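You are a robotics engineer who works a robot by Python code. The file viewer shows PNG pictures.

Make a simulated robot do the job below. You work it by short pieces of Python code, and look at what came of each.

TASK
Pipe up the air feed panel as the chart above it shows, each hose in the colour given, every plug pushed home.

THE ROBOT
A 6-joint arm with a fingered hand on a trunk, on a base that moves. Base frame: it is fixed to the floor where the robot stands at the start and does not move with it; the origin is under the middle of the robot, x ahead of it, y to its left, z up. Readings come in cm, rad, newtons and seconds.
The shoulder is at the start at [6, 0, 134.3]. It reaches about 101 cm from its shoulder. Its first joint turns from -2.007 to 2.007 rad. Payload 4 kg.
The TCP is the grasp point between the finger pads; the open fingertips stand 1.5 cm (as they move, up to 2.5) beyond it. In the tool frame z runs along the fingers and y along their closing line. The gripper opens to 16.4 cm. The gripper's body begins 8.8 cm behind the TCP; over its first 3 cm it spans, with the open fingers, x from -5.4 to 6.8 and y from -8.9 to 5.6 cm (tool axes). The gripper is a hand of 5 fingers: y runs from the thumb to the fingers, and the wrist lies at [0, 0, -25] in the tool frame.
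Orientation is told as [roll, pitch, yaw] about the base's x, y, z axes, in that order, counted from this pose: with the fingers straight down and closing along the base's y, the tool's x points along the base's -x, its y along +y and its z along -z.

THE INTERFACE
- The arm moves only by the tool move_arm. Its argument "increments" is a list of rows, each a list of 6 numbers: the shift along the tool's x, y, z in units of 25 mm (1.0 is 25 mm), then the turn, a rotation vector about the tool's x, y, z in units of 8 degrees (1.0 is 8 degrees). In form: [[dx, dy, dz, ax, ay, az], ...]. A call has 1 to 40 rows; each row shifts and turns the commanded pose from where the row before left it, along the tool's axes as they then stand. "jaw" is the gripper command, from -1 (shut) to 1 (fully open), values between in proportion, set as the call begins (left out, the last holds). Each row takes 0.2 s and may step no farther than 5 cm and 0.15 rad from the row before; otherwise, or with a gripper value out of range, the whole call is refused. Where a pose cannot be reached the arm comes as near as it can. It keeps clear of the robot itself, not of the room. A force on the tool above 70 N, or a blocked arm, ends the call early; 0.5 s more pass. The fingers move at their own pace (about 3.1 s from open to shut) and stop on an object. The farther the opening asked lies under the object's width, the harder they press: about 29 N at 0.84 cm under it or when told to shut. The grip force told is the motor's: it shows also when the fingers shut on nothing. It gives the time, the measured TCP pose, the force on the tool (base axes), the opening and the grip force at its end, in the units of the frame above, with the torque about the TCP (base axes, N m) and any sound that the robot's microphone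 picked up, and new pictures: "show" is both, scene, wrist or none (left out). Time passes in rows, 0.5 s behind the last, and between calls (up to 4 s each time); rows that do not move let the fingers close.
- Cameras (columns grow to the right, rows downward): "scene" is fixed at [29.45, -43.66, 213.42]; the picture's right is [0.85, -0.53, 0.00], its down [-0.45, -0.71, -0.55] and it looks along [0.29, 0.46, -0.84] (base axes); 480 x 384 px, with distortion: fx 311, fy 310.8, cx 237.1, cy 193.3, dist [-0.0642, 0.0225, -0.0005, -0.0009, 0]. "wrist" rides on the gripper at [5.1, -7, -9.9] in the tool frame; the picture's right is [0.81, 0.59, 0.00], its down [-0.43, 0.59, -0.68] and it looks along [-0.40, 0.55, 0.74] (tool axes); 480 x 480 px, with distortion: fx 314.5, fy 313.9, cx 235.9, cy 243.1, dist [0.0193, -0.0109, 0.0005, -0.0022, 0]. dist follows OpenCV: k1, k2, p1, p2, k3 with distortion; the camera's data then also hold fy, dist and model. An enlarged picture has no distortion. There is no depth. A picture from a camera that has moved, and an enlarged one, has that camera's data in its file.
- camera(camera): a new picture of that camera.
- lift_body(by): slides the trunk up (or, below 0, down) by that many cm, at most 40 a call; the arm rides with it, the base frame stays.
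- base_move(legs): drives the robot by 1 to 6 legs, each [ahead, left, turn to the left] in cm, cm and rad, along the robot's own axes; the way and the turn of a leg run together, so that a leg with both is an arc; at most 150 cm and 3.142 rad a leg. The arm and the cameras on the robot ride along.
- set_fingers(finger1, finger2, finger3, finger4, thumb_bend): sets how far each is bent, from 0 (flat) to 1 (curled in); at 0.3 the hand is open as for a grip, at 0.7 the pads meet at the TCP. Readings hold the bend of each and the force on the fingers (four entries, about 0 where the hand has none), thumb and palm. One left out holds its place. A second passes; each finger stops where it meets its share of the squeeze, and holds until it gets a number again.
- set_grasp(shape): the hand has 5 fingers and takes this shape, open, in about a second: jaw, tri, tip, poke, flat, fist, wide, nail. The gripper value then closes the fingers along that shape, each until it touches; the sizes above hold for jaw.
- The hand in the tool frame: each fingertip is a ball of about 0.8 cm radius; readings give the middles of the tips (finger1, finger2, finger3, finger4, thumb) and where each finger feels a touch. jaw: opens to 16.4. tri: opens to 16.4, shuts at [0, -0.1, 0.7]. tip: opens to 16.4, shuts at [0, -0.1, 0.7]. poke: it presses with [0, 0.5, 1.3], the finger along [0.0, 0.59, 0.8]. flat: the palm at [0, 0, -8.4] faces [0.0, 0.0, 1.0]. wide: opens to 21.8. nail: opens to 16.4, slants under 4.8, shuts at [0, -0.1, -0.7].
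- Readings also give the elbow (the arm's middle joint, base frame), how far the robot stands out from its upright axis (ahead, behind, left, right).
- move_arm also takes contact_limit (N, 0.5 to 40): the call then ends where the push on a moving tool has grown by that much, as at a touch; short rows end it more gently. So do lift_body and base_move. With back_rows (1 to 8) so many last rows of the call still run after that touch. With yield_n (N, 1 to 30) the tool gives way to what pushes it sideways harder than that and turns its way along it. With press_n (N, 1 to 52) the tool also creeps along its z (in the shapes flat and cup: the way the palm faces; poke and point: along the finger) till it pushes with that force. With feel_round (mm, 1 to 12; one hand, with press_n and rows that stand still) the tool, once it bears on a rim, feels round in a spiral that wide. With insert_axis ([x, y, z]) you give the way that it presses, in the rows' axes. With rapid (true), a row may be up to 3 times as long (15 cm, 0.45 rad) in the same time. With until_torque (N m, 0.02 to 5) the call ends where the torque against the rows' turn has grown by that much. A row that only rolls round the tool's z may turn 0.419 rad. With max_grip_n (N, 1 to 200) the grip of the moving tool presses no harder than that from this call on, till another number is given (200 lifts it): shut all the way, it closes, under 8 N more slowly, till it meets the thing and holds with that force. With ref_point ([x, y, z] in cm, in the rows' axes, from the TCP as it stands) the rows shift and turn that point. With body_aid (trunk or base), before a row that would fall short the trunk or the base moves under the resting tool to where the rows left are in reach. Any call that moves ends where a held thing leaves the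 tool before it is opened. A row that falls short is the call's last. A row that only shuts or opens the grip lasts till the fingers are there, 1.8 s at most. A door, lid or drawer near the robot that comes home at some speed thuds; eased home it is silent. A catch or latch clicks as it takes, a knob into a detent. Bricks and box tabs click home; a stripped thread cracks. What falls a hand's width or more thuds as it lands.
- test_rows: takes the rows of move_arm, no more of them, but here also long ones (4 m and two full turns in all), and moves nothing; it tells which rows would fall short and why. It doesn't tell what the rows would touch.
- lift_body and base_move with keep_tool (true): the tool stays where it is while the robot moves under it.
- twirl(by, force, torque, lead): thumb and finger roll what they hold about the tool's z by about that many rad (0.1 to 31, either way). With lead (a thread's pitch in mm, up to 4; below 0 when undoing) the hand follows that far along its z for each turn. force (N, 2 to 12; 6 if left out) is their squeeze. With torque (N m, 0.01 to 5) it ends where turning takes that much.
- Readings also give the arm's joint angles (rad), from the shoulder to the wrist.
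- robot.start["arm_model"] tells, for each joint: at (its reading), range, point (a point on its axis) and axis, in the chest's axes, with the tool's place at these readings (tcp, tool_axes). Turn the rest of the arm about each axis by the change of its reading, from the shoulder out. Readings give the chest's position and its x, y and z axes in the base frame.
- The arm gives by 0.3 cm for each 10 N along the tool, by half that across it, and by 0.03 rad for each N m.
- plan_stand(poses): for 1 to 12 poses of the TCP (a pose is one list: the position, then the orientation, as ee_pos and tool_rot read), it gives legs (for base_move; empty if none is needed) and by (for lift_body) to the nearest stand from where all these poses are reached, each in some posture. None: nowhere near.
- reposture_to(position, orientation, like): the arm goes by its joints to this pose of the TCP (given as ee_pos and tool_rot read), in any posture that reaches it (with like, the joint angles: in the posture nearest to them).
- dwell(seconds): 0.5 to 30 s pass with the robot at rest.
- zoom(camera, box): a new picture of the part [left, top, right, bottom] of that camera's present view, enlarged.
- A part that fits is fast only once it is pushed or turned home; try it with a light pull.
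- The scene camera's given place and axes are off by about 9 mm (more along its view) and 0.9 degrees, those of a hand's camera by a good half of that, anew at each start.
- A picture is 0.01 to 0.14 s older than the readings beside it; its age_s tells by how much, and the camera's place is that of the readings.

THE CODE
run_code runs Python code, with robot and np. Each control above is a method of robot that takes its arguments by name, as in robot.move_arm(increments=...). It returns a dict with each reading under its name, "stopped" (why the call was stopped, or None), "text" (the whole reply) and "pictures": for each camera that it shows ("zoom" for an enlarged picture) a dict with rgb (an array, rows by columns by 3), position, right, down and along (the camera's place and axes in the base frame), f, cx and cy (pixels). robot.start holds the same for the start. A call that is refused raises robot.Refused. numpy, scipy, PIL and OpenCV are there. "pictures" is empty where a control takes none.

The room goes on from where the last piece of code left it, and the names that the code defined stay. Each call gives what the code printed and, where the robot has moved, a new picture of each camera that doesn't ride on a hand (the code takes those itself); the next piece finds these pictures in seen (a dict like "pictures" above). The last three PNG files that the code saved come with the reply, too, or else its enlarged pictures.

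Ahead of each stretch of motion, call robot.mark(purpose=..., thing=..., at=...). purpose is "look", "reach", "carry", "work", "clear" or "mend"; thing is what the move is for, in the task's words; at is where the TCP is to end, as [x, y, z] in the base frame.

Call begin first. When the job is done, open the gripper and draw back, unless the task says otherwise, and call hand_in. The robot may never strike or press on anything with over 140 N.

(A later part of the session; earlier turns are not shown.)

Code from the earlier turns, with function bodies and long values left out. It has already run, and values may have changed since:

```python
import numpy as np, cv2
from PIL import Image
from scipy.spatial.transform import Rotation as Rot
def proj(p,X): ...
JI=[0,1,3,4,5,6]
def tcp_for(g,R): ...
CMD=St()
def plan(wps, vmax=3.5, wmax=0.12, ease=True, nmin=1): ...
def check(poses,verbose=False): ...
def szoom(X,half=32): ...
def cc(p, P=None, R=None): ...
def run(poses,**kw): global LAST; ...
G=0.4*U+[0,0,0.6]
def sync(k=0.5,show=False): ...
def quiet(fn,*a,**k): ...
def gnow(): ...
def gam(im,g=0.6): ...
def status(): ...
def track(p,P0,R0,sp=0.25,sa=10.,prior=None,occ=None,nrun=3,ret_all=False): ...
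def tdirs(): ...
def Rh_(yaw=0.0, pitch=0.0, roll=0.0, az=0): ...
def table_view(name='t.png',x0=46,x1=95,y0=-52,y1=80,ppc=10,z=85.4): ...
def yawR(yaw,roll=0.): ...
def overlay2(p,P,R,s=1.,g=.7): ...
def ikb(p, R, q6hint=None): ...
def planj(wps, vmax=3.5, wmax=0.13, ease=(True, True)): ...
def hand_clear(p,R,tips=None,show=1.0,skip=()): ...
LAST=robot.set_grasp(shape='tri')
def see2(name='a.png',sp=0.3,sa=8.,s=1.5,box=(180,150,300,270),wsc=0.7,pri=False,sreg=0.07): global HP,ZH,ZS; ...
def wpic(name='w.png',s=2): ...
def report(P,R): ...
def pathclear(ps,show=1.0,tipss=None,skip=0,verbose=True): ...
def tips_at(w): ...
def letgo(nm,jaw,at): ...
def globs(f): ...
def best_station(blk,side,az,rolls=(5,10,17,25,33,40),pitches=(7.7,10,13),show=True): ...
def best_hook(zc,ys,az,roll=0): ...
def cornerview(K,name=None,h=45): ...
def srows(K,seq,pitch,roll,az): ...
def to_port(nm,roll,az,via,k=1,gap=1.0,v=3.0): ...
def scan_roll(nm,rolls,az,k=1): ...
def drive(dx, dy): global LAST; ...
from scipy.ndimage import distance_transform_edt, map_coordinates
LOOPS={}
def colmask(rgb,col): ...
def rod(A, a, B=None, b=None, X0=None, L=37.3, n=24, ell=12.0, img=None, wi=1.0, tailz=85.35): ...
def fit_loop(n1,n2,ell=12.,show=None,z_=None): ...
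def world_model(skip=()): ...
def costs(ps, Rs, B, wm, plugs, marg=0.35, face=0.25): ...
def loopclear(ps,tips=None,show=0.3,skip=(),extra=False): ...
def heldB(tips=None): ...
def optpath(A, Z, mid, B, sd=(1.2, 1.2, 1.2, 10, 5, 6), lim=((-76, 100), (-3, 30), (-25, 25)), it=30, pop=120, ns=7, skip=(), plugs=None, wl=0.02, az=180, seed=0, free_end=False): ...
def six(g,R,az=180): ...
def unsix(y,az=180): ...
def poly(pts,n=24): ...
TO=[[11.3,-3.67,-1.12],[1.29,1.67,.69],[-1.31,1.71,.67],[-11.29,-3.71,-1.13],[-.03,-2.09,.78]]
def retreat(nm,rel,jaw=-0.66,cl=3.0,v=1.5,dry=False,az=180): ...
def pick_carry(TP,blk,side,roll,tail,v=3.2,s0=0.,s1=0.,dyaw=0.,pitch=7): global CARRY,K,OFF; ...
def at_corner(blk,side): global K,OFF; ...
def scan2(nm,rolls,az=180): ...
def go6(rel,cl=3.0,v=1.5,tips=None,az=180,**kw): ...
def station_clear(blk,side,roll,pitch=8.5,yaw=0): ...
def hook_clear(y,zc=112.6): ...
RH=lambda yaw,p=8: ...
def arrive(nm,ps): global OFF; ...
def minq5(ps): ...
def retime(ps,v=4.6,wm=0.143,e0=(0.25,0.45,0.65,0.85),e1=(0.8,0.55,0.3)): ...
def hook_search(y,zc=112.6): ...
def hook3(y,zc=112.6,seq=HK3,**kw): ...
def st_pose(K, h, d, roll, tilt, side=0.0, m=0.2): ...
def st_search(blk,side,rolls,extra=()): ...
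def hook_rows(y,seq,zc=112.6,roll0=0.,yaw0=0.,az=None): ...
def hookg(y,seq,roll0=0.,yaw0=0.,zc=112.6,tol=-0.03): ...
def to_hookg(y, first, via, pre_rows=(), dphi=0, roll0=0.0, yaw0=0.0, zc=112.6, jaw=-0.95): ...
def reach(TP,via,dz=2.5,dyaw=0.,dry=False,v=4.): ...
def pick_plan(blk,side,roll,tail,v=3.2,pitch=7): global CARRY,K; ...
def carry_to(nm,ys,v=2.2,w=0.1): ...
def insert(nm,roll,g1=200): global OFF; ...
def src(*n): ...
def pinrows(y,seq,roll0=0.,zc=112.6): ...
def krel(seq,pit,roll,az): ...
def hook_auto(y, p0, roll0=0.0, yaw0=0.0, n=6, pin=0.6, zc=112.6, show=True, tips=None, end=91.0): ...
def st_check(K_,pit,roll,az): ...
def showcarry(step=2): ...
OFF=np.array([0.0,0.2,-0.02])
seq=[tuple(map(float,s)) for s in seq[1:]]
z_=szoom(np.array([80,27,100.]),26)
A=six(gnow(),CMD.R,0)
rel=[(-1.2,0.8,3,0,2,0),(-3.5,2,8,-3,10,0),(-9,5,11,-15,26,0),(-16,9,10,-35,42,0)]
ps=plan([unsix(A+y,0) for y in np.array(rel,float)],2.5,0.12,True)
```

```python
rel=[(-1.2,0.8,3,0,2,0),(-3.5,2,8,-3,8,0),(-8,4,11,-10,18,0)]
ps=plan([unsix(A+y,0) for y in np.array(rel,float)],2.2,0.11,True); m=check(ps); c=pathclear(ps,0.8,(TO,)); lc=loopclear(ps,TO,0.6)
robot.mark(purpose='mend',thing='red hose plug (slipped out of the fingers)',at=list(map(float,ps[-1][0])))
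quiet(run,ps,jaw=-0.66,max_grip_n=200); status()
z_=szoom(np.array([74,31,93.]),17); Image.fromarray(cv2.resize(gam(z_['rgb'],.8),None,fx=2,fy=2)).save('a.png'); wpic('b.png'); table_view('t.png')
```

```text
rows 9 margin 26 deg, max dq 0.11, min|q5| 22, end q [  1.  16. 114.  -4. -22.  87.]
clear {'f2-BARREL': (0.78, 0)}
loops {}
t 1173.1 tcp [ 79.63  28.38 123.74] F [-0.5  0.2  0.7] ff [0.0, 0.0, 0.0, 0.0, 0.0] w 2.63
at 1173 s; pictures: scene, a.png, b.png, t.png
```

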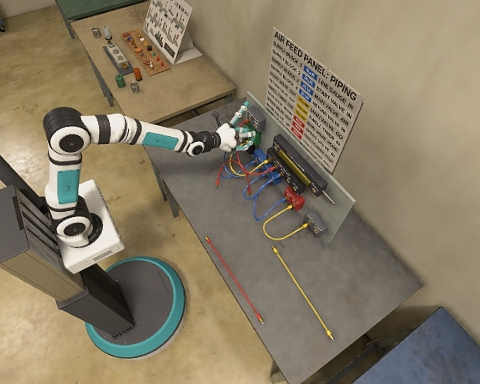

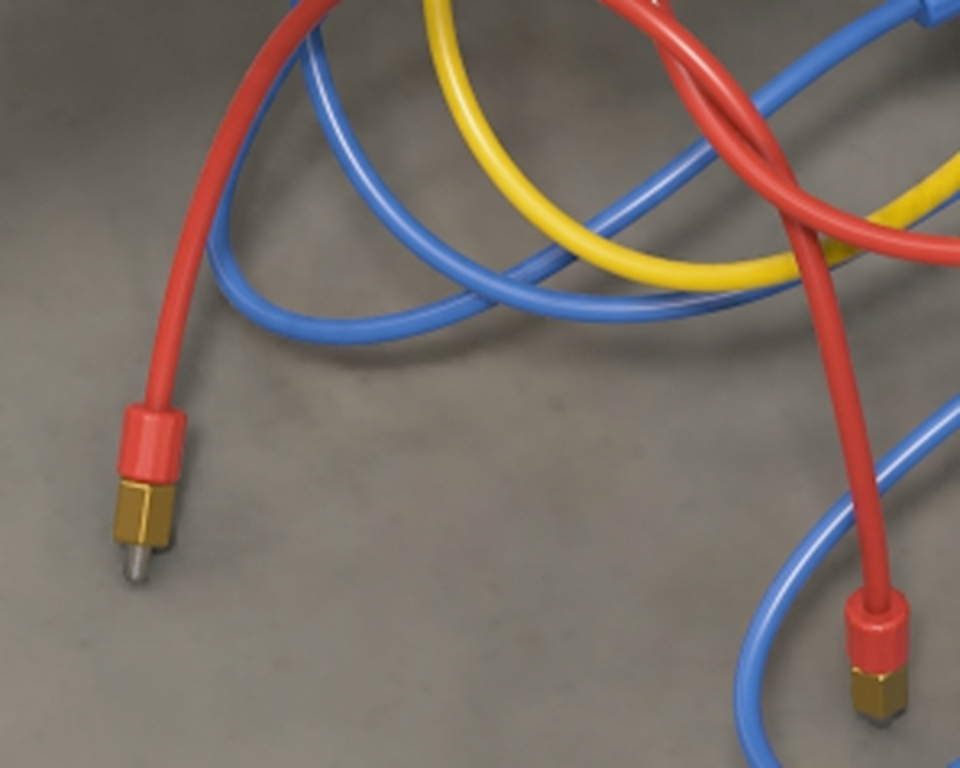

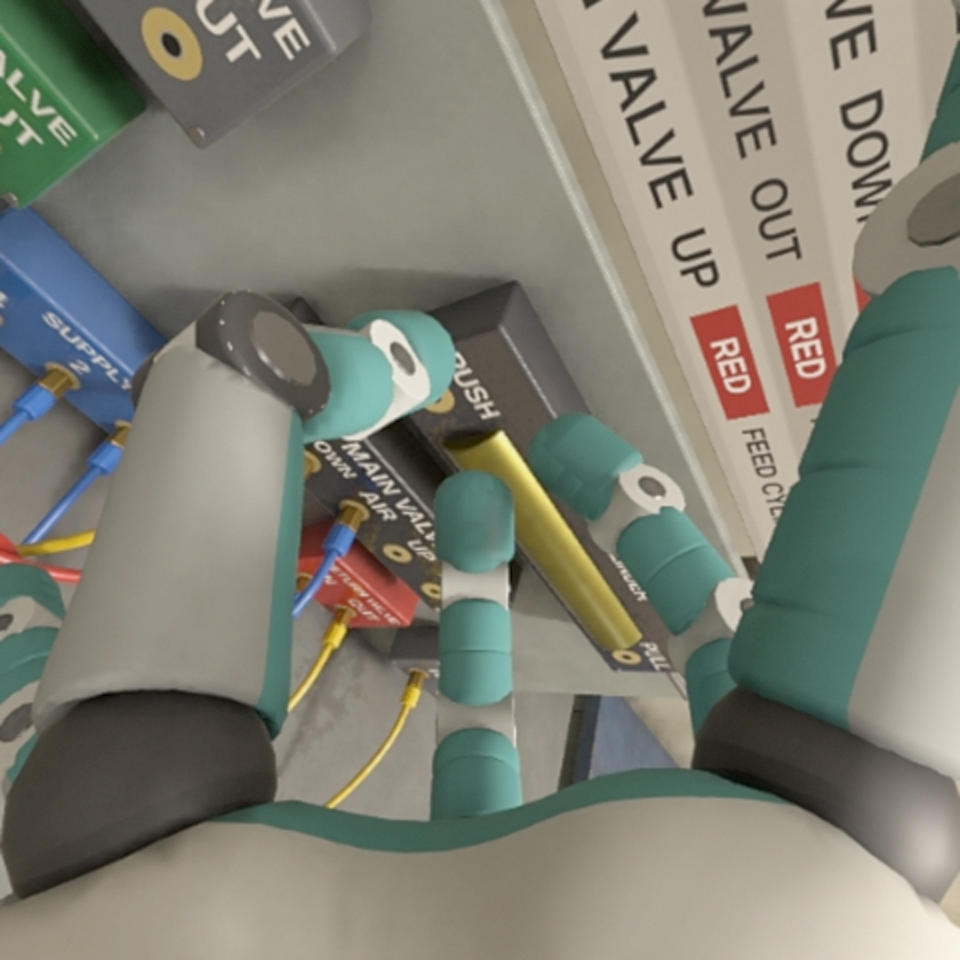

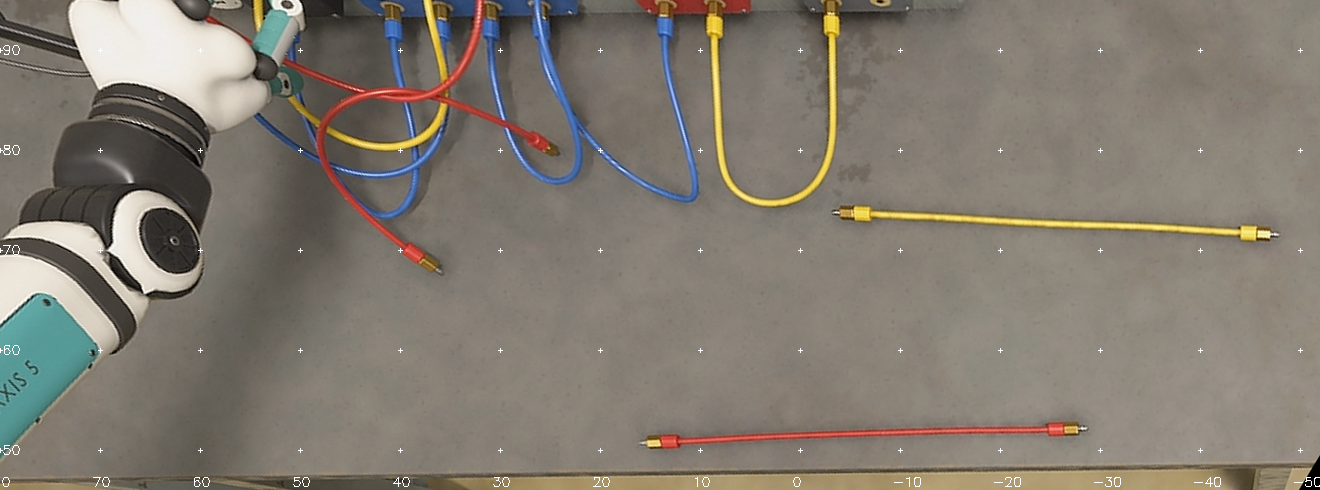

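```python
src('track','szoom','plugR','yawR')
def stand_prior(zt=85.05): return lambda P,R: 0.5*((P[:,2]+0.755*R[:,2,0]-0.245-zt)/0.04)**2
def Rdir(yaw,down): return yawR(yaw)@Rot.from_euler('y',down,degrees=True).as_matrix()
R_=Rdir(223,56); P_=np.array([67.8,35.9,85.25])-0.9*R_[:,0]; z_=szoom(P_-1.5*R_[:,0],7)
s,P_,R_=track(z_,P_,R_,0.4,12,stand_prior()); a=R_[:,0]; print(s,P_.round(2),'yaw %.1f down %.1f'%(np.degrees(np.arctan2(a[1],a[0])),np.degrees(np.arcsin(-a[2]))))
Image.fromarray(overlay2(z_,P_,R_,1.5)).save('a.png'); SP=(P_,R_)
z2=szoom(np.array([76,34,98.]),24); Image.fromarray(cv2.resize(gam(z2['rgb'],.8),None,fx=2,fy=2)).save('b.png')
for k in (('S2','START_IN'),('START_OUT','GO'),('S1','GAUGE')): print(k,LOOPS[k][6:19].round(1).tolist())
```

```text
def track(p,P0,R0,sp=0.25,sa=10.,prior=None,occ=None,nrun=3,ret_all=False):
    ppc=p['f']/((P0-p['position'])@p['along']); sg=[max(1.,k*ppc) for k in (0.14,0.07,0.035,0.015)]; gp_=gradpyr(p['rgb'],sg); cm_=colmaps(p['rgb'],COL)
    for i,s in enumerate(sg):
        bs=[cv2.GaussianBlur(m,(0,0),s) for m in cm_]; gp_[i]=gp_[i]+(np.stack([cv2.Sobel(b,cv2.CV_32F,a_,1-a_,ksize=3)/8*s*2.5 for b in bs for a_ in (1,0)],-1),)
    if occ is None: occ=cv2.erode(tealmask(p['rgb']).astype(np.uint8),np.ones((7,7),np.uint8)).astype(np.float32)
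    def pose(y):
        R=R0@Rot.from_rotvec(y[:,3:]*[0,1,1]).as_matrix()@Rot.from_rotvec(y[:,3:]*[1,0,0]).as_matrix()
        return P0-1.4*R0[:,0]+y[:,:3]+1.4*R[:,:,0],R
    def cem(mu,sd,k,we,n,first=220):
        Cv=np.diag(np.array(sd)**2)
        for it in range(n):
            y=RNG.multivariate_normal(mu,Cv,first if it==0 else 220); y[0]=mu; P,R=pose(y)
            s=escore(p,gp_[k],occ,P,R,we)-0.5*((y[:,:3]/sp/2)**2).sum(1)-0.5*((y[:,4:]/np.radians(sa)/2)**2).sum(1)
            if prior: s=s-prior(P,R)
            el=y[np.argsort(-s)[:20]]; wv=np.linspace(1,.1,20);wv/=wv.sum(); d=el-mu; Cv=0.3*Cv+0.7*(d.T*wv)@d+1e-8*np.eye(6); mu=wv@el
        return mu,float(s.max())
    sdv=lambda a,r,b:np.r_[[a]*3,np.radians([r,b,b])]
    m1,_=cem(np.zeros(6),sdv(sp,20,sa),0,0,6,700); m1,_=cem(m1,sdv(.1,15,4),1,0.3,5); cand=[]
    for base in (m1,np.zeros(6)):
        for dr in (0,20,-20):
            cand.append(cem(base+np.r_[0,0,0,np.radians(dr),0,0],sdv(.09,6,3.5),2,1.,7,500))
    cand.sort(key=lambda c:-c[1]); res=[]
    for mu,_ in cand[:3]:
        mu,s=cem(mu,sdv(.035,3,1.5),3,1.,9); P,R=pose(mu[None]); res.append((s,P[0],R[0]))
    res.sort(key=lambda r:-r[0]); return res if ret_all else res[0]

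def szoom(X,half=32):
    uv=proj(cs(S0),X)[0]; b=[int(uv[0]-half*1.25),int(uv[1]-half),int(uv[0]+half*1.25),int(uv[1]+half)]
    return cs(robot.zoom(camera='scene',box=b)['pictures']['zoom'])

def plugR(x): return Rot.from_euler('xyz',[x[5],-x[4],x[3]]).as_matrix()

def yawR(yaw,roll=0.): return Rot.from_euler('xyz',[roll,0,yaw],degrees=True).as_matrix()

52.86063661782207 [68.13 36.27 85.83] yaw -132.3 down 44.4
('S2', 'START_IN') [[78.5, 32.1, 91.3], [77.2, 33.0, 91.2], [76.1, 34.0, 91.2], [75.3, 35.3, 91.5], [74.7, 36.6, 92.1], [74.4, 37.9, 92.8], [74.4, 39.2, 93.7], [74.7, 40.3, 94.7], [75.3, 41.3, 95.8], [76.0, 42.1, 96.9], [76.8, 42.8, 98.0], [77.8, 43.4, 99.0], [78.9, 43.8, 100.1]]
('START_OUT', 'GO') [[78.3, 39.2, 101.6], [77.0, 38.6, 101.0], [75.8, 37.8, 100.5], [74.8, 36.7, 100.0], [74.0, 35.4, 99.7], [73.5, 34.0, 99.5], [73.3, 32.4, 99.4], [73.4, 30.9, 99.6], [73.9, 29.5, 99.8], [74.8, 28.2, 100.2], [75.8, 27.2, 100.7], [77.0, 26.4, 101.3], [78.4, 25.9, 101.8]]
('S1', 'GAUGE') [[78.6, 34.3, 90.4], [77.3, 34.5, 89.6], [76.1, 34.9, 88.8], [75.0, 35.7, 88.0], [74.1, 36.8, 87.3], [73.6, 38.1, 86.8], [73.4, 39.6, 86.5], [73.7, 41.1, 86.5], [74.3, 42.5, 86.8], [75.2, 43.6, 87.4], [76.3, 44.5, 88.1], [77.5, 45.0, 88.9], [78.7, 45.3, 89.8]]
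at 1173 s; pictures: a.png, b.png
```

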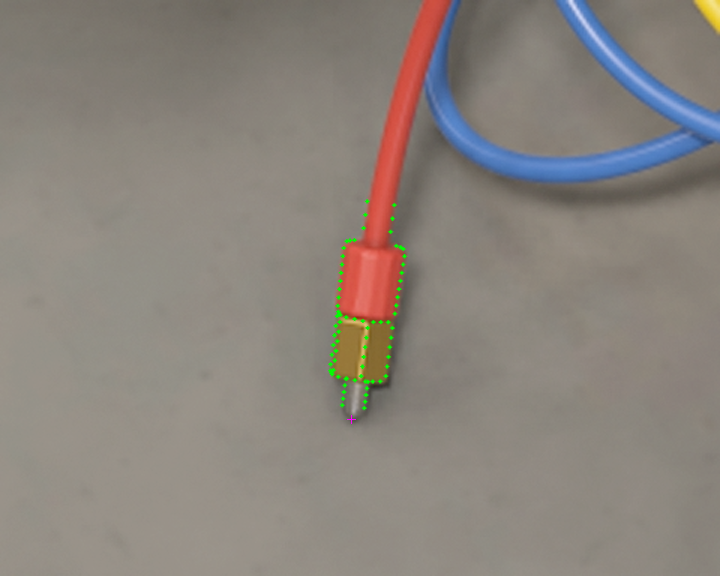

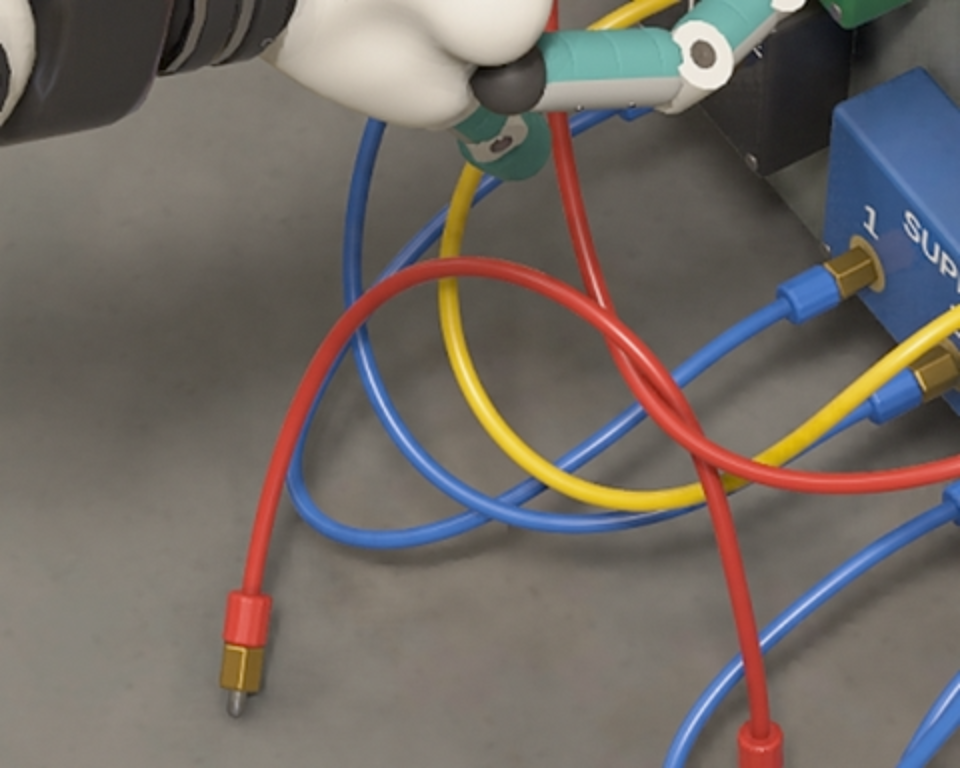

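```python
P_,R_=SP; A_=P_-2.97*R_[:,0]; b_=np.array([0.1,0.3,0.95]); B_=np.array([79.9,24.3,85.1])+3.9*b_
X0=poly([A_,(71.6,39.8,91.5),(73.0,40.0,96),(74.3,38.3,101),(76,34.3,104.3),(78,29.5,102.5),(79.5,26.7,95),B_])
dt=distance_transform_edt(~cv2.morphologyEx(colmask(z2['rgb'],'red').astype(np.uint8),cv2.MORPH_OPEN,np.ones((2,2))).astype(bool)); sc=np.linalg.norm(X0.mean(0)-z2['position'])/z2['f']
Y=X0
for wi in (1.,3.): Y=rod(A_,-R_[:,0],B_,b_,X0=Y,img=(z2,dt,sc),wi=wi)
print(Y[::2].round(1).tolist()); im=gam(z2['rgb'],.8).copy()
for uv in proj(z2,Y): cv2.circle(im,tuple(uv.round().astype(int).tolist()),2,(0,255,0),-1)
Image.fromarray(cv2.resize(im,None,fx=2,fy=2)).save('b.png'); LOOPS[('loose','')]=Y
def slantpose(P,Rp,az,hx=1.5,e=-0.2,back=0.,tilt=0.,side=0.,dyaw=0.):
    # fingers down on a plug that leans nose-down; tilt>0 leans the hand toward the hose, side leans it about the plug's heading
    a=Rp[:,0]; h=np.r_[a[:2],0]; h/=np.linalg.norm(h); h=yawR(dyaw)@h; zt=np.array([0,0,-1.]); x=h if az==0 else -h; l=np.cross([0,0,1.],h)
    R=Rot.from_rotvec(np.radians(side)*h).as_matrix()@Rot.from_rotvec(-np.radians(tilt)*l).as_matrix()@np.array([x,np.cross(zt,x),zt]).T
    n=R[:,2]-(R[:,2]@a)*a; n/=np.linalg.norm(n); return P-hx*a-e*n+(0.1-back)*R[:,2],R
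for sd_ in (0,6,-6):
    g,R=slantpose(*SP,180,side=sd_); p=tcp_for(g,R); print(sd_,g.round(2),R[:,2].round(2),np.degrees(ikb(p,R)[0][JI]).round(0),hand_clear(p,R,TO,1.5),end=' '); loopclear([(p+OFF+[0,0,dz],R) for dz in (0,2,4,6,9)],TO,1.0)
```

```text
[[69.6, 37.8, 87.9], [71.0, 39.2, 90.2], [72.5, 40.0, 92.8], [73.8, 40.0, 95.6], [75.1, 39.0, 98.2], [76.3, 37.3, 100.5], [77.5, 34.8, 101.8], [78.7, 32.0, 101.8], [79.5, 29.4, 100.3], [80.0, 27.7, 97.8], [80.3, 26.7, 94.9], [80.4, 26.1, 91.8], [80.3, 25.5, 88.8]]
0 [68.94 37.17 86.63] [ 0.  0. -1.] [-8. 54. 84. -0. 42. 50.] {'th-TABLE': 0.6, 'f2-TABLE': 0.69, 'f3-TABLE': 0.71} loops {'f2-START_OUT': (-0.97, 'row 4', 'f22', '14cm'), 'f2-S2': (-0.87, 'row 0', 'f22', '15cm'), 'pa-START_OUT': (-0.63, 'row 0', 'palm', '16cm'), 'f2-S1': (-0.04, 'row 0', 'f21', '16cm'), 'f2-loose': (0.76, 'row 1', 'f20', '1cm')}
6 [68.97 37.14 86.63] [ 0.08 -0.07 -0.99] [-10.  52.  89.  -8.  36.  58.] {'th-TABLE': 0.41, 'f2-TABLE': 0.89, 'f3-TABLE': 0.91} loops {'f2-START_OUT': (-0.84, 'row 4', 'f22', '14cm'), 'f2-S2': (-0.61, 'row 1', 'f21', '16cm'), 'f2-S1': (0.23, 'row 0', 'f21', '16cm'), 'pa-START_OUT': (0.53, 'row 0', 'palm', '16cm'), 'f2-loose': (0.81, 'row 1', 'f20', '1cm'), 'th-loose': (0.99, 'row 1', 'th0', '0cm')}
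-6 [68.91 37.2  86.63] [-0.08  0.07 -0.99] [-6. 56. 80.  6. 48. 44.] {'f2-TABLE': 0.5, 'f3-TABLE': 0.52, 'th-TABLE': 0.8} loops {'pa-START_OUT': (-1.73, 'row 0', 'palm', '16cm'), 'f2-S2': (-1.23, 'row 1', 'f22', '15cm'), 'f2-START_OUT': (-1.11, 'row 3', 'f22', '15cm'), 'f2-S1': (-0.23, 'row 0', 'f21', '16cm'), 'f1-loose': (0.5, 'row 0', 'f12', '8cm'), 'f2-loose': (0.7, 'row 1', 'f20', '1cm')}
at 1173 s; pictures: b.png
```

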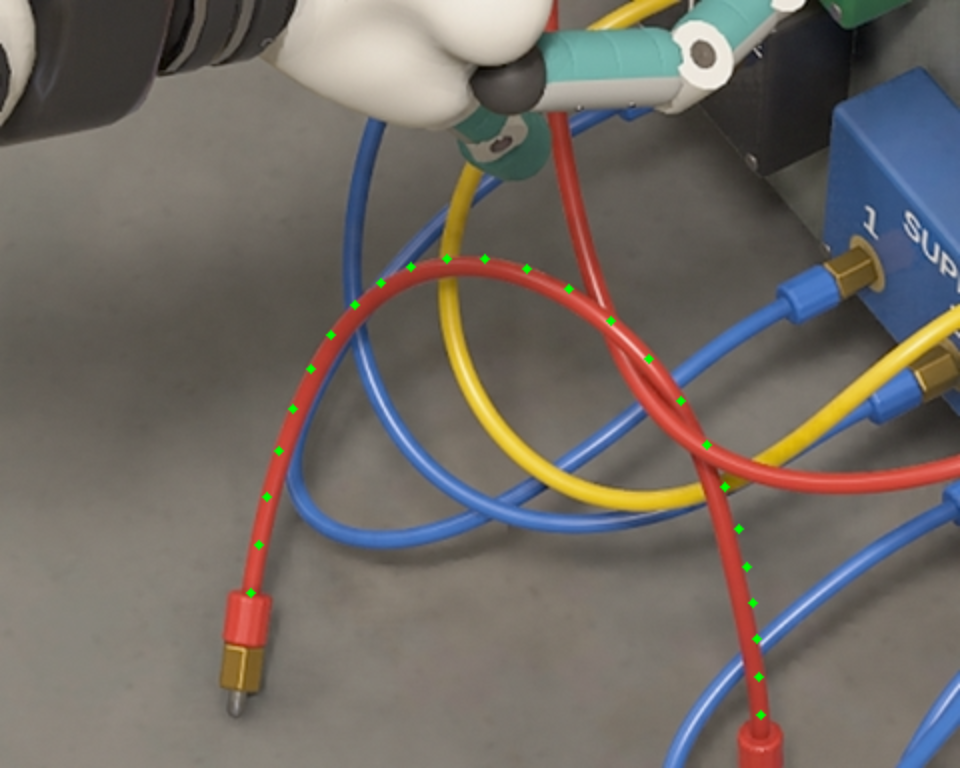

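```python
AZ=180; SG=-1
g,R=slantpose(*SP,180,side=9,tilt=-3); h=np.r_[SP[1][:2,0],0]; h/=np.linalg.norm(h)
p=tcp_for(g,R); print(R[:,2].round(2),hand_clear(p,R,TO,1.5),end=' '); loopclear([(p+OFF,R)],TO,1.0)
gh=g+1.8*h+[0,0,2.4]
ps,m,_,_=planj([(np.array([69.,31,118]),0.55),(np.array([64.,33,102]),0.97),(gh+1.2*h+[-0.5,0,3.5],1.0),(gh,R)],4.,0.14); ps=retime(ps,4.,0.14,(0.4,0.75),(0.75,0.5,0.3)); m=check(ps); c=pathclear(ps,2,(TO,)); lc=loopclear(ps,TO,1.0)
if m>0.02 and min([v[0] for v in lc.values()],default=1)>-0.1:
    robot.mark(purpose='mend',thing='red hose plug (fallen over the loops)',at=list(map(float,g)))
    quiet(run,ps,jaw=-0.66); status(); sync(0.6); wpic('b.png')
    pc=robot.camera(camera='wrist')['pictures']['wrist']; uv=np.clip(proj(cc(pc),SP[0]-1.3*SP[1][:,0])[0],45,435).astype(int); z_=cc(robot.zoom(camera='wrist',box=[int(uv[0]-45),int(uv[1]-45),int(uv[0]+45),int(uv[1]+45)])['pictures']['zoom'])
    s,P_,R_=track(z_,*SP,0.35,10,stand_prior()); a=R_[:,0]; print(s,P_.round(2),'yaw %.1f down %.1f'%(np.degrees(np.arctan2(a[1],a[0])),np.degrees(np.arcsin(-a[2])))); Image.fromarray(overlay2(z_,P_,R_,1.5)).save('a.png')
```

```text
[ 0.15 -0.07 -0.99] {'th-TABLE': 0.31, 'f3-TABLE': 0.95, 'f2-TABLE': 1.06, 'f4-TABLE': 1.36} loops {'f2-S2': (-0.32, 'row 0', 'f22', '15cm'), 'f2-S1': (0.5, 'row 0', 'f21', '15cm')}
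rows 16 margin 24 end q [ -9.  45.  97. -10.  30.  59.] table 6.3 2.7 face 7.4 16.5
rows 16 margin 24 deg, max dq 0.16, min|q5| 4, end q [ -9.  45.  97. -10.  30.  59.]
clear {}
loops {}
t 1176.6 tcp [67.83 35.71 89.68] F [ 0.4 -0.1 -0.4] ff [0.1, 0.0, 0.0, 0.0, 0.0] w 2.64  
37.14310935704221 [67.97 36.33 85.84] yaw -130.0 down 45.1
at 1177 s; pictures: scene, b.png, a.png
```

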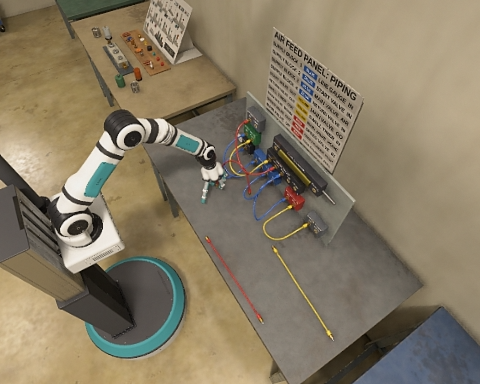

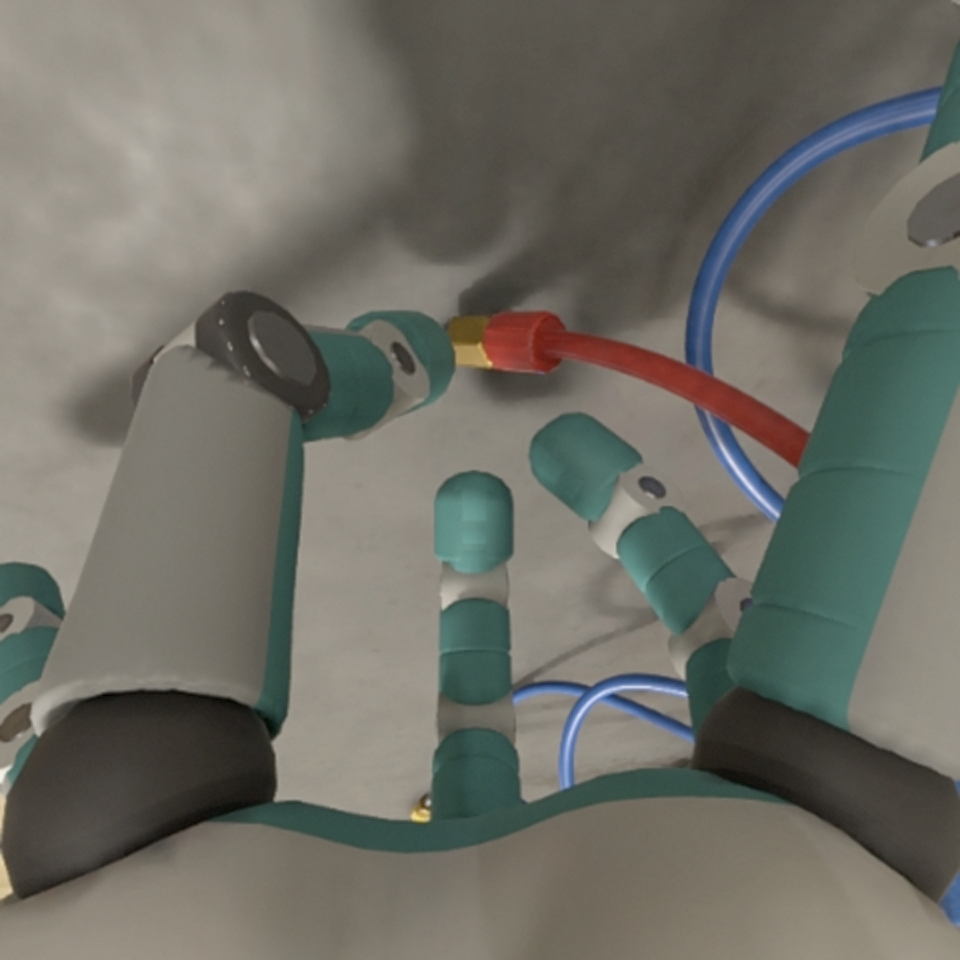

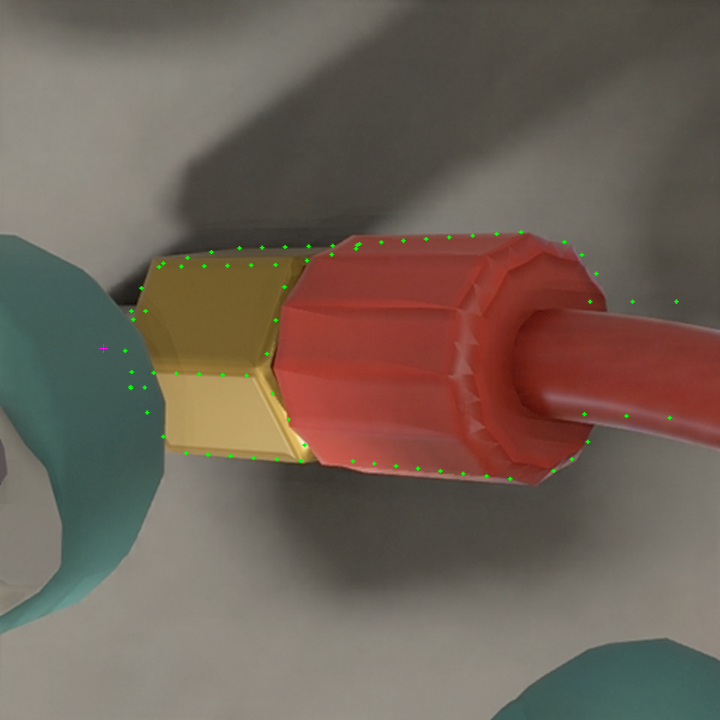

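```python
SP=(P_,R_); g,R=slantpose(*SP,180,hx=1.6,e=-0.2,side=8,tilt=-3); p=tcp_for(g,R); print(g,hand_clear(p,R,TO,1.5))
quiet(run,plan([(g+0.7*h+[0,0,0.7],R),(g,R)],1.2,0.1,False)); status()
HP=(CMD.R.T@(SP[0]-CMD.p),CMD.R.T@SP[1]); report(*HP)
quiet(run,[(CMD.p.copy(),CMD.R.copy())],jaw=-0.95,max_grip_n=7); status(); tdirs(); im=see2(sp=.2,sa=8)
```

```text
[68.826 37.268 86.738] {'th-TABLE': 0.44, 'f3-TABLE': 1.02, 'f2-TABLE': 1.13}
t 1177.7 tcp [68.89 37.17 87.38] F [-0.1 -0.8 -0.2] ff [0.1, 0.0, 0.0, 0.0, 0.0] w 2.64  
P [-1.32 -0.38  1.43] a [-0.742 -0.099  0.663] phi 41.8 e -0.35 hexahead 1.42 | f2(n1.20 d2.17 F0.0) f3(n-0.46 d2.13 F0.0) th(n0.32 d1.99 F0.0)
t 1179.0 tcp [68.89 37.17 87.38] F [0.3 0.2 0.1] ff [0.0, 2.8, 4.3, 0.0, 5.2] w 1.15  
    f2 [0.71 0.85 0.62]>[-0.28 -0.23 -0.19] | f3 [-0.65  1.1   0.72]>[ 0.15 -0.51 -0.05] | th [-0.02 -1.22  0.55]>[-0.16  0.37 -0.1 ]
scores [51.1, 51.1] sreg [ 0.1 -0.1] P [-1.19 -0.37  1.37] a [-0.664 -0.122  0.738] phi 48.0 e -0.38 hexahead 1.39 | f2(n0.91 d1.35 F2.8) f3(n-0.03 d1.36 F4.3) th(n0.32 d1.06 F5.2)
at 1179 s; pictures: scene, a.png
```

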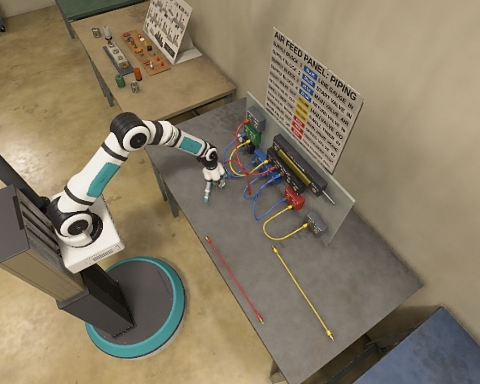

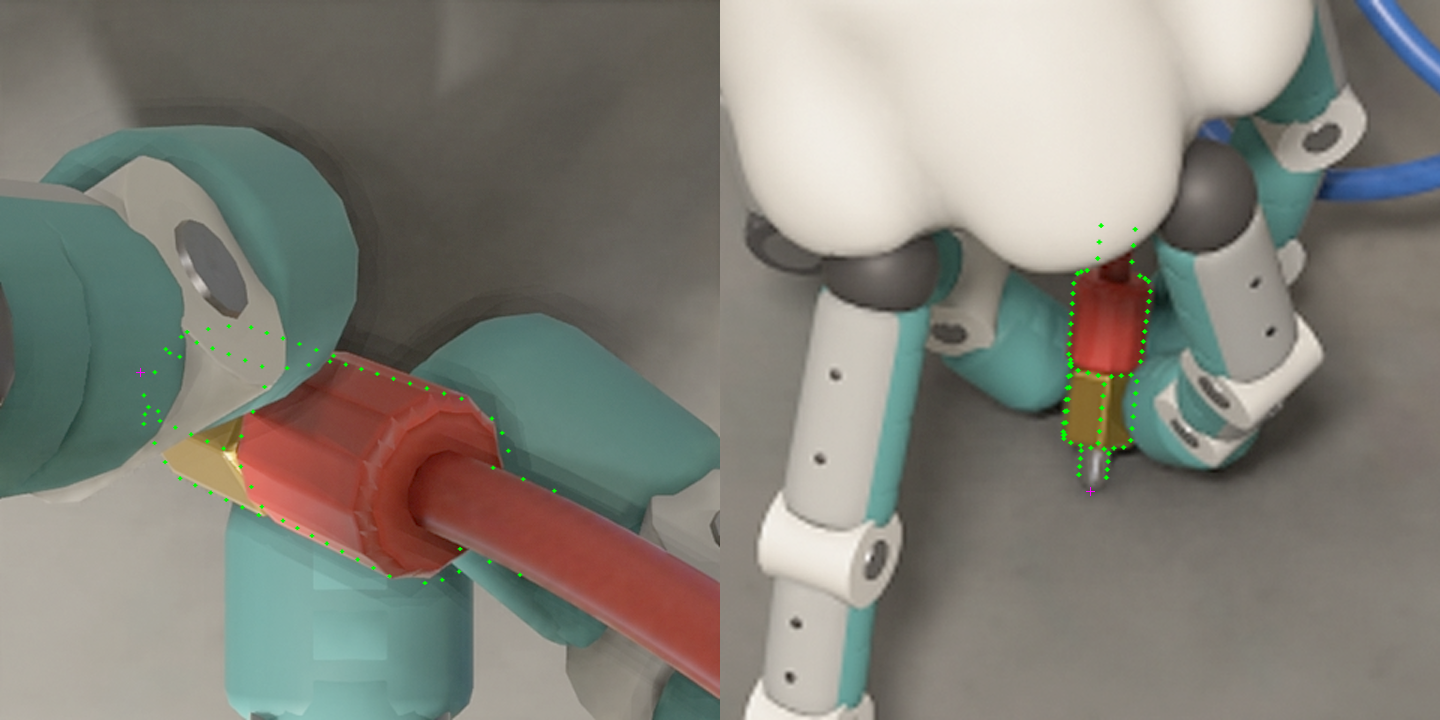

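```python
LOOPS.pop(('loose',''))
Re=Rh_(pitch=0,roll=0,az=180)
ps,m,_,_=planj([(np.array([66.8,35.8,89.3]),0.02),(np.array([65.,35,96]),0.2),(np.array([66.5,34,107]),0.55),(np.array([73.,32,121]),0.9),(np.array([80.,30,133]),1.0),(np.array([84.,29,144]),Re)],2.6,0.12); ps=retime(ps,2.6,0.12); m=check(ps); c=pathclear(ps,2,(None,)); lc=loopclear(ps,None,1.0); CARRY=ps
for i,(p,R) in enumerate(ps):
    if i%2==0: print(i,(p+R@G).round(1),'plug dir',(R@HP[1][:,0]).round(2),'z',R[:,2].round(2))
```

```text
rows 34 margin 12 end q [  0.  11. 102.  -2. -22. -88.] table 1.1 46.8 face 6.2 5.4
rows 36 margin 12 deg, max dq 0.18, min|q5| 2, end q [  0.  11. 102.  -2. -22. -88.]
clear {'th-TABLE': (1.13, 0), 'f3-TABLE': (1.25, 0), 'f4-TABLE': (1.25, 0), 'f2-TABLE': (1.39, 0)}
loops {'f2-S2': (0.19, 'row 0', 'f22', '16cm')}
0 [68.5 37.  87.1] plug dir [-0.41 -0.47 -0.78] z [ 0.14 -0.05 -0.99]
2 [67.3 36.1 88.5] plug dir [-0.39 -0.47 -0.79] z [ 0.16 -0.04 -0.99]
4 [65.8 35.4 91.8] plug dir [-0.27 -0.52 -0.81] z [ 0.24 -0.02 -0.97]
6 [65.1 35.1 94.7] plug dir [-0.06 -0.57 -0.82] z [ 0.35  0.01 -0.94]
8 [65.  34.9 97.5] plug dir [ 0.16 -0.61 -0.78] z [ 0.46  0.04 -0.89]
10 [ 65.3  34.6 100.2] plug dir [ 0.36 -0.62 -0.69] z [ 0.57  0.06 -0.82]
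12 [ 65.7  34.4 102.8] plug dir [ 0.55 -0.62 -0.56] z [ 0.66  0.07 -0.75]
14 [ 66.2  34.2 105.4] plug dir [ 0.7  -0.59 -0.4 ] z [ 0.75  0.09 -0.66]
16 [ 66.8  33.8 108.3] plug dir [ 0.81 -0.54 -0.21] z [ 0.82  0.09 -0.56]
18 [ 67.9  33.5 111.1] plug dir [ 0.88 -0.48 -0.01] z [ 0.89  0.09 -0.46]
20 [ 69.3  33.1 114.1] plug dir [ 0.9  -0.4   0.19] z [ 0.93  0.09 -0.34]
22 [ 71.2  32.5 117.5] plug dir [ 0.87 -0.3   0.38] z [ 0.97  0.08 -0.23]
24 [ 73.5  31.8 122. ] plug dir [ 0.83 -0.21  0.52] z [ 0.99  0.07 -0.13]
26 [ 76.2  31.1 126.3] plug dir [ 0.78 -0.15  0.61] z [ 1.    0.05 -0.05]
28 [ 78.8  30.3 130.7] plug dir [ 0.75 -0.11  0.65] z [ 1.    0.04 -0.01]
30 [ 81.   29.7 135.3] plug dir [ 0.74 -0.1   0.66] z [ 1.    0.03 -0.  ]
32 [ 82.8  29.3 140. ] plug dir [ 0.74 -0.11  0.66] z [ 1.    0.02 -0.  ]
34 [ 83.8  29.  143.3] plug dir [ 0.74 -0.11  0.66] z [ 1.    0.01 -0.  ]
at 1179 s; pictures: none, as the robot has not moved
```

```python
ps,m,_,_=planj([(np.array([66.8,35.8,89.3]),0.02),(np.array([65.3,35,96]),0.12),(np.array([67,34.5,107]),0.4),(np.array([73.,32.5,121]),0.8),(np.array([80.,30,133]),1.0),(np.array([84.,29,144]),Re)],2.6,0.12); ps=retime(ps,2.6,0.12); m=check(ps); c=pathclear(ps,2,(None,)); lc=loopclear(ps,None,1.0); CARRY=ps
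j=[i for i,(p,R) in enumerate(ps) if (p+R@G)[2]>106][0]; print(j,len(ps))
robot.mark(purpose='mend',thing='red hose: lift it out of the loops',at=[84,29,144])
quiet(run,CARRY[:j+1]); status(); tdirs(); im=see2(sp=.25,sa=12); z2=szoom(np.array([74,34,100.]),30); Image.fromarray(cv2.resize(gam(z2['rgb'],.8),None,fx=2,fy=2)).save('b.png')
```

```text
rows 32 margin 17 end q [  0.  11. 102.  -2. -22. -88.] table 1.0 46.8 face 6.2 5.4
rows 34 margin 17 deg, max dq 0.11, min|q5| 2, end q [  0.  11. 102.  -2. -22. -88.]
clear {'th-TABLE': (1.2, 0), 'f4-TABLE': (1.31, 0), 'f3-TABLE': (1.32, 0), 'f2-TABLE': (1.46, 0)}
loops {'f2-S2': (0.29, 'row 0', 'f22', '16cm')}
11 34
t 1181.9 tcp [ 66.57  34.55 106.76] F [-0.3  0.1 -1.1] ff [0.0, 3.2, 4.7, 0.0, 5.5] w 1.18  
    f2 [0.71 0.85 0.62]>[-0.46 -0.36 -0.26] | f3 [-0.64  0.94  0.57]>[ 0.17 -0.39  0.18] | th [-0.02 -1.22  0.55]>[-0.17  0.46 -0.09]
scores [59.5, 59.5] sreg [ 0.02 -0.2 ] P [-1.23 -0.37  1.42] a [-0.655 -0.115  0.747] phi 48.7 e -0.37 hexahead 1.46 | f2(n0.93 d1.36 F3.2) f3(n-0.12 d1.19 F4.7) th(n0.33 d1.06 F5.5)
at 1182 s; pictures: scene, a.png, b.png
```

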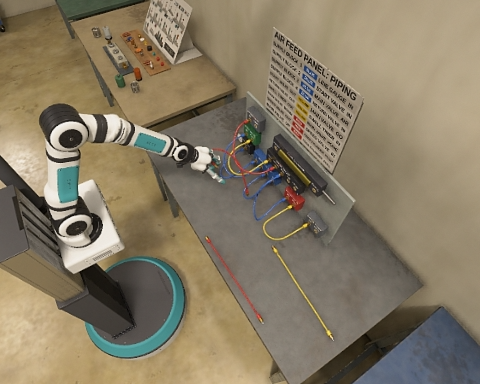

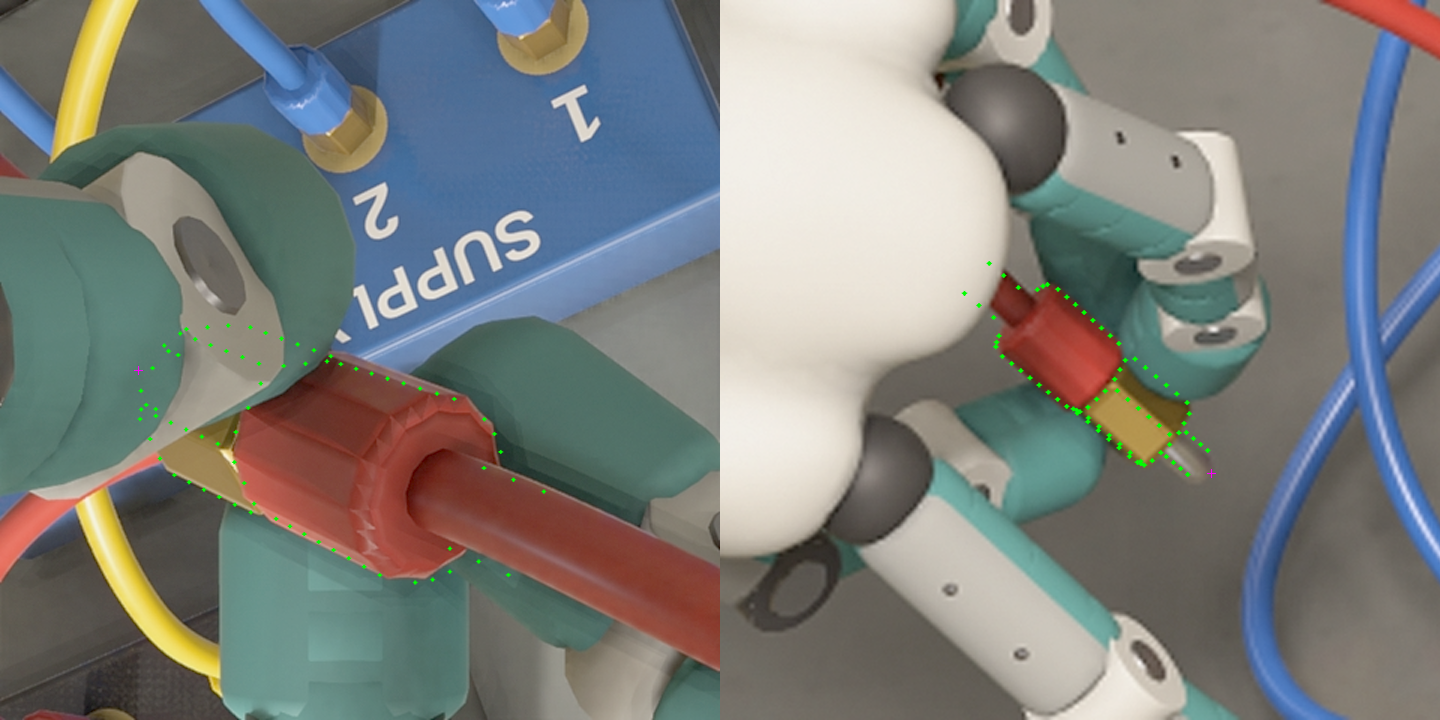

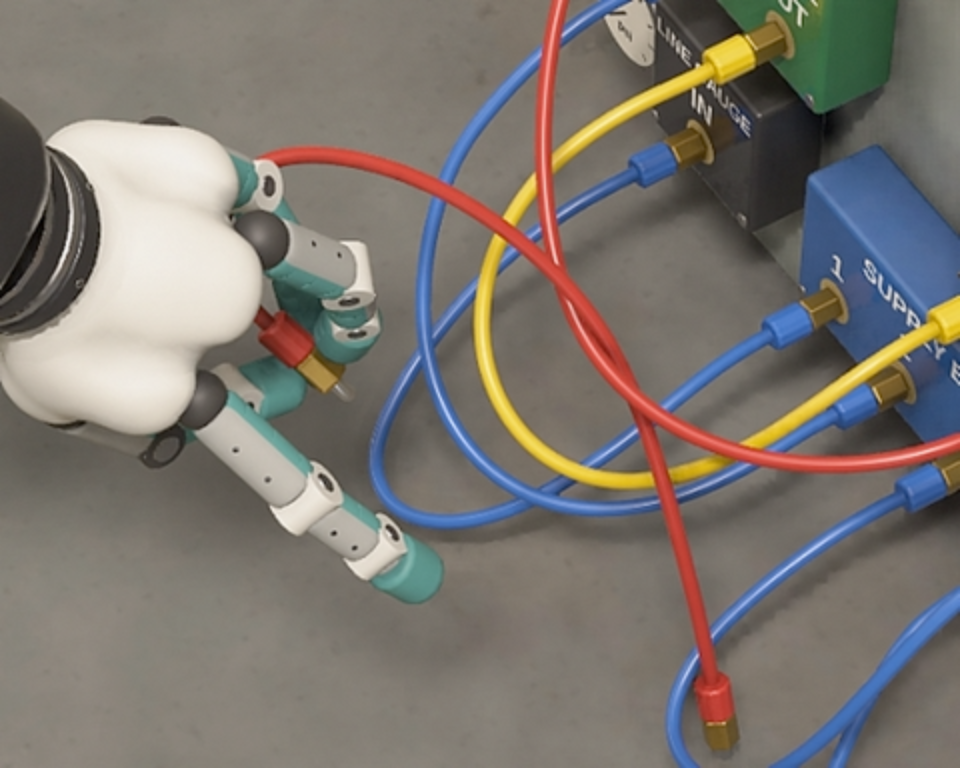

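```python
quiet(run,CARRY[j+1:]); status(); tdirs(); im=see2(sp=.25,sa=12); z2=szoom(np.array([78,30,116.]),50); Image.fromarray(cv2.resize(gam(z2['rgb'],.8),None,fx=2,fy=2)).save('b.png')
```

```text
t 1187.8 tcp [ 83.38  29.19 144.  ] F [0.1 0.3 0.3] ff [0.1, 2.9, 5.5, 0.0, 5.7] w 1.23  
    f2 [0.63 0.88 0.53]>[-0.46 -0.27 -0.14] | f3 [-0.77  1.    0.62]>[ 0.27 -0.41 -0.04] | th [-0.02 -1.22  0.55]>[-0.08  0.38 -0.06]
scores [59.1, 56.0] sreg [-0.22 -0.1 ] P [-1.25 -0.41  1.19] a [-0.692 -0.039  0.721] phi 46.2 e -0.43 hexahead 1.30 | f2(n0.90 d1.51 F2.9) f3(n-0.05 d1.38 F5.5) th(n0.44 d0.97 F5.7)
at 1188 s; pictures: scene, a.png, b.png
```

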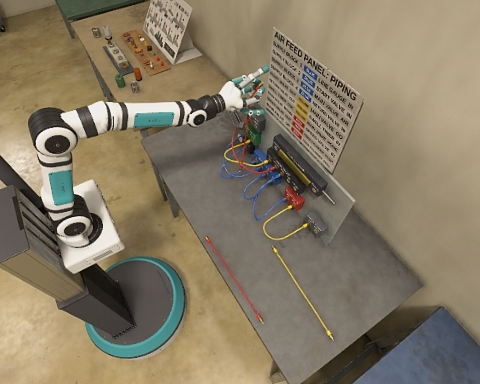

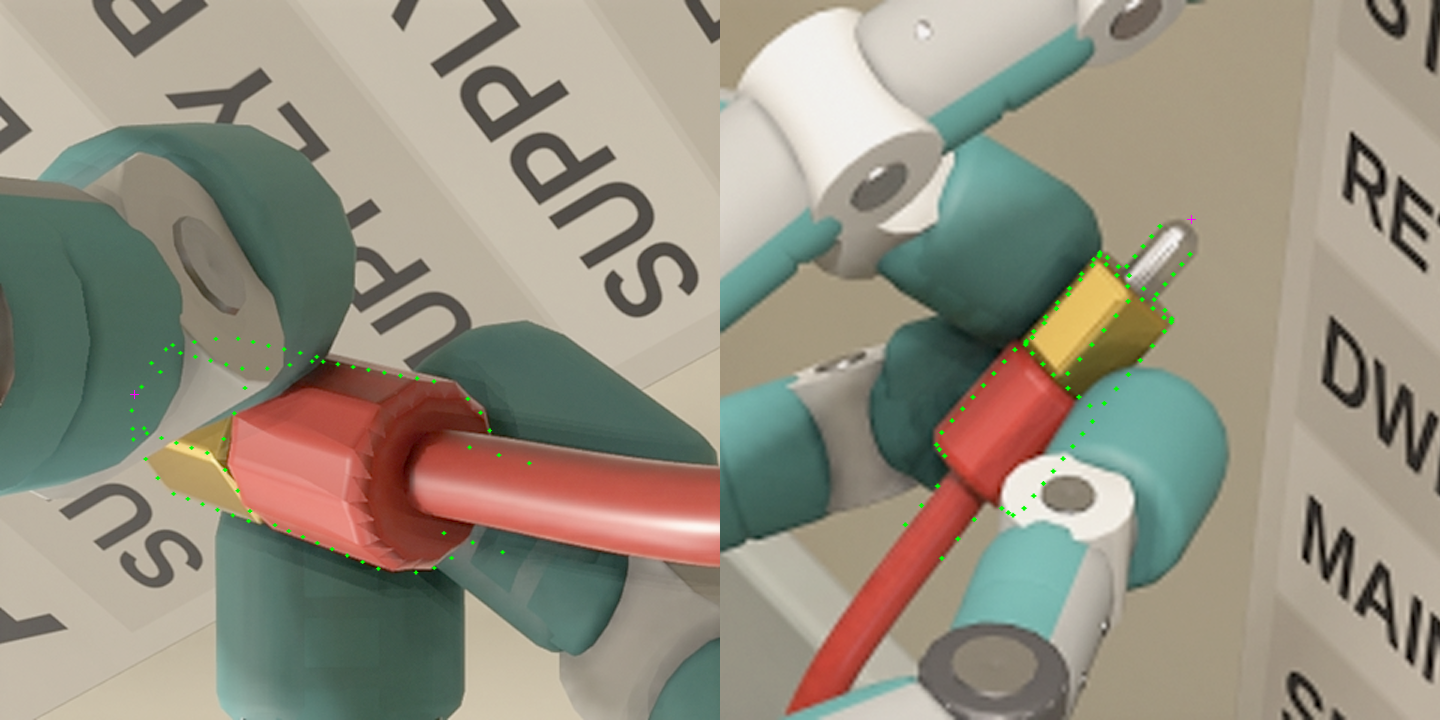

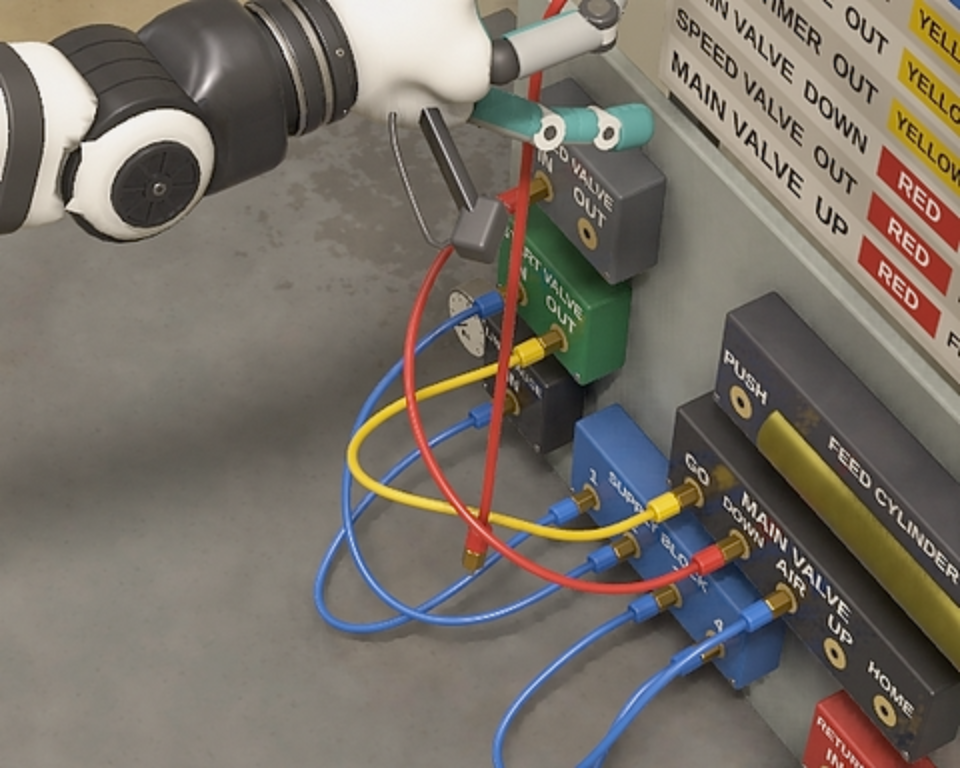

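```python
z3=szoom(np.array([77,29,106.]),12); Image.fromarray(cv2.resize(gam(z3['rgb'],.8),None,fx=2,fy=2,interpolation=cv2.INTER_CUBIC)).save('a.png'); wpic('b.png'); print(LAST['wrist_force'],LAST['torque'])
```

```text
[0.1, 0.3, 0.3] [-0.01, -0.01, 0.0]
at 1188 s; pictures: a.png, b.png
```

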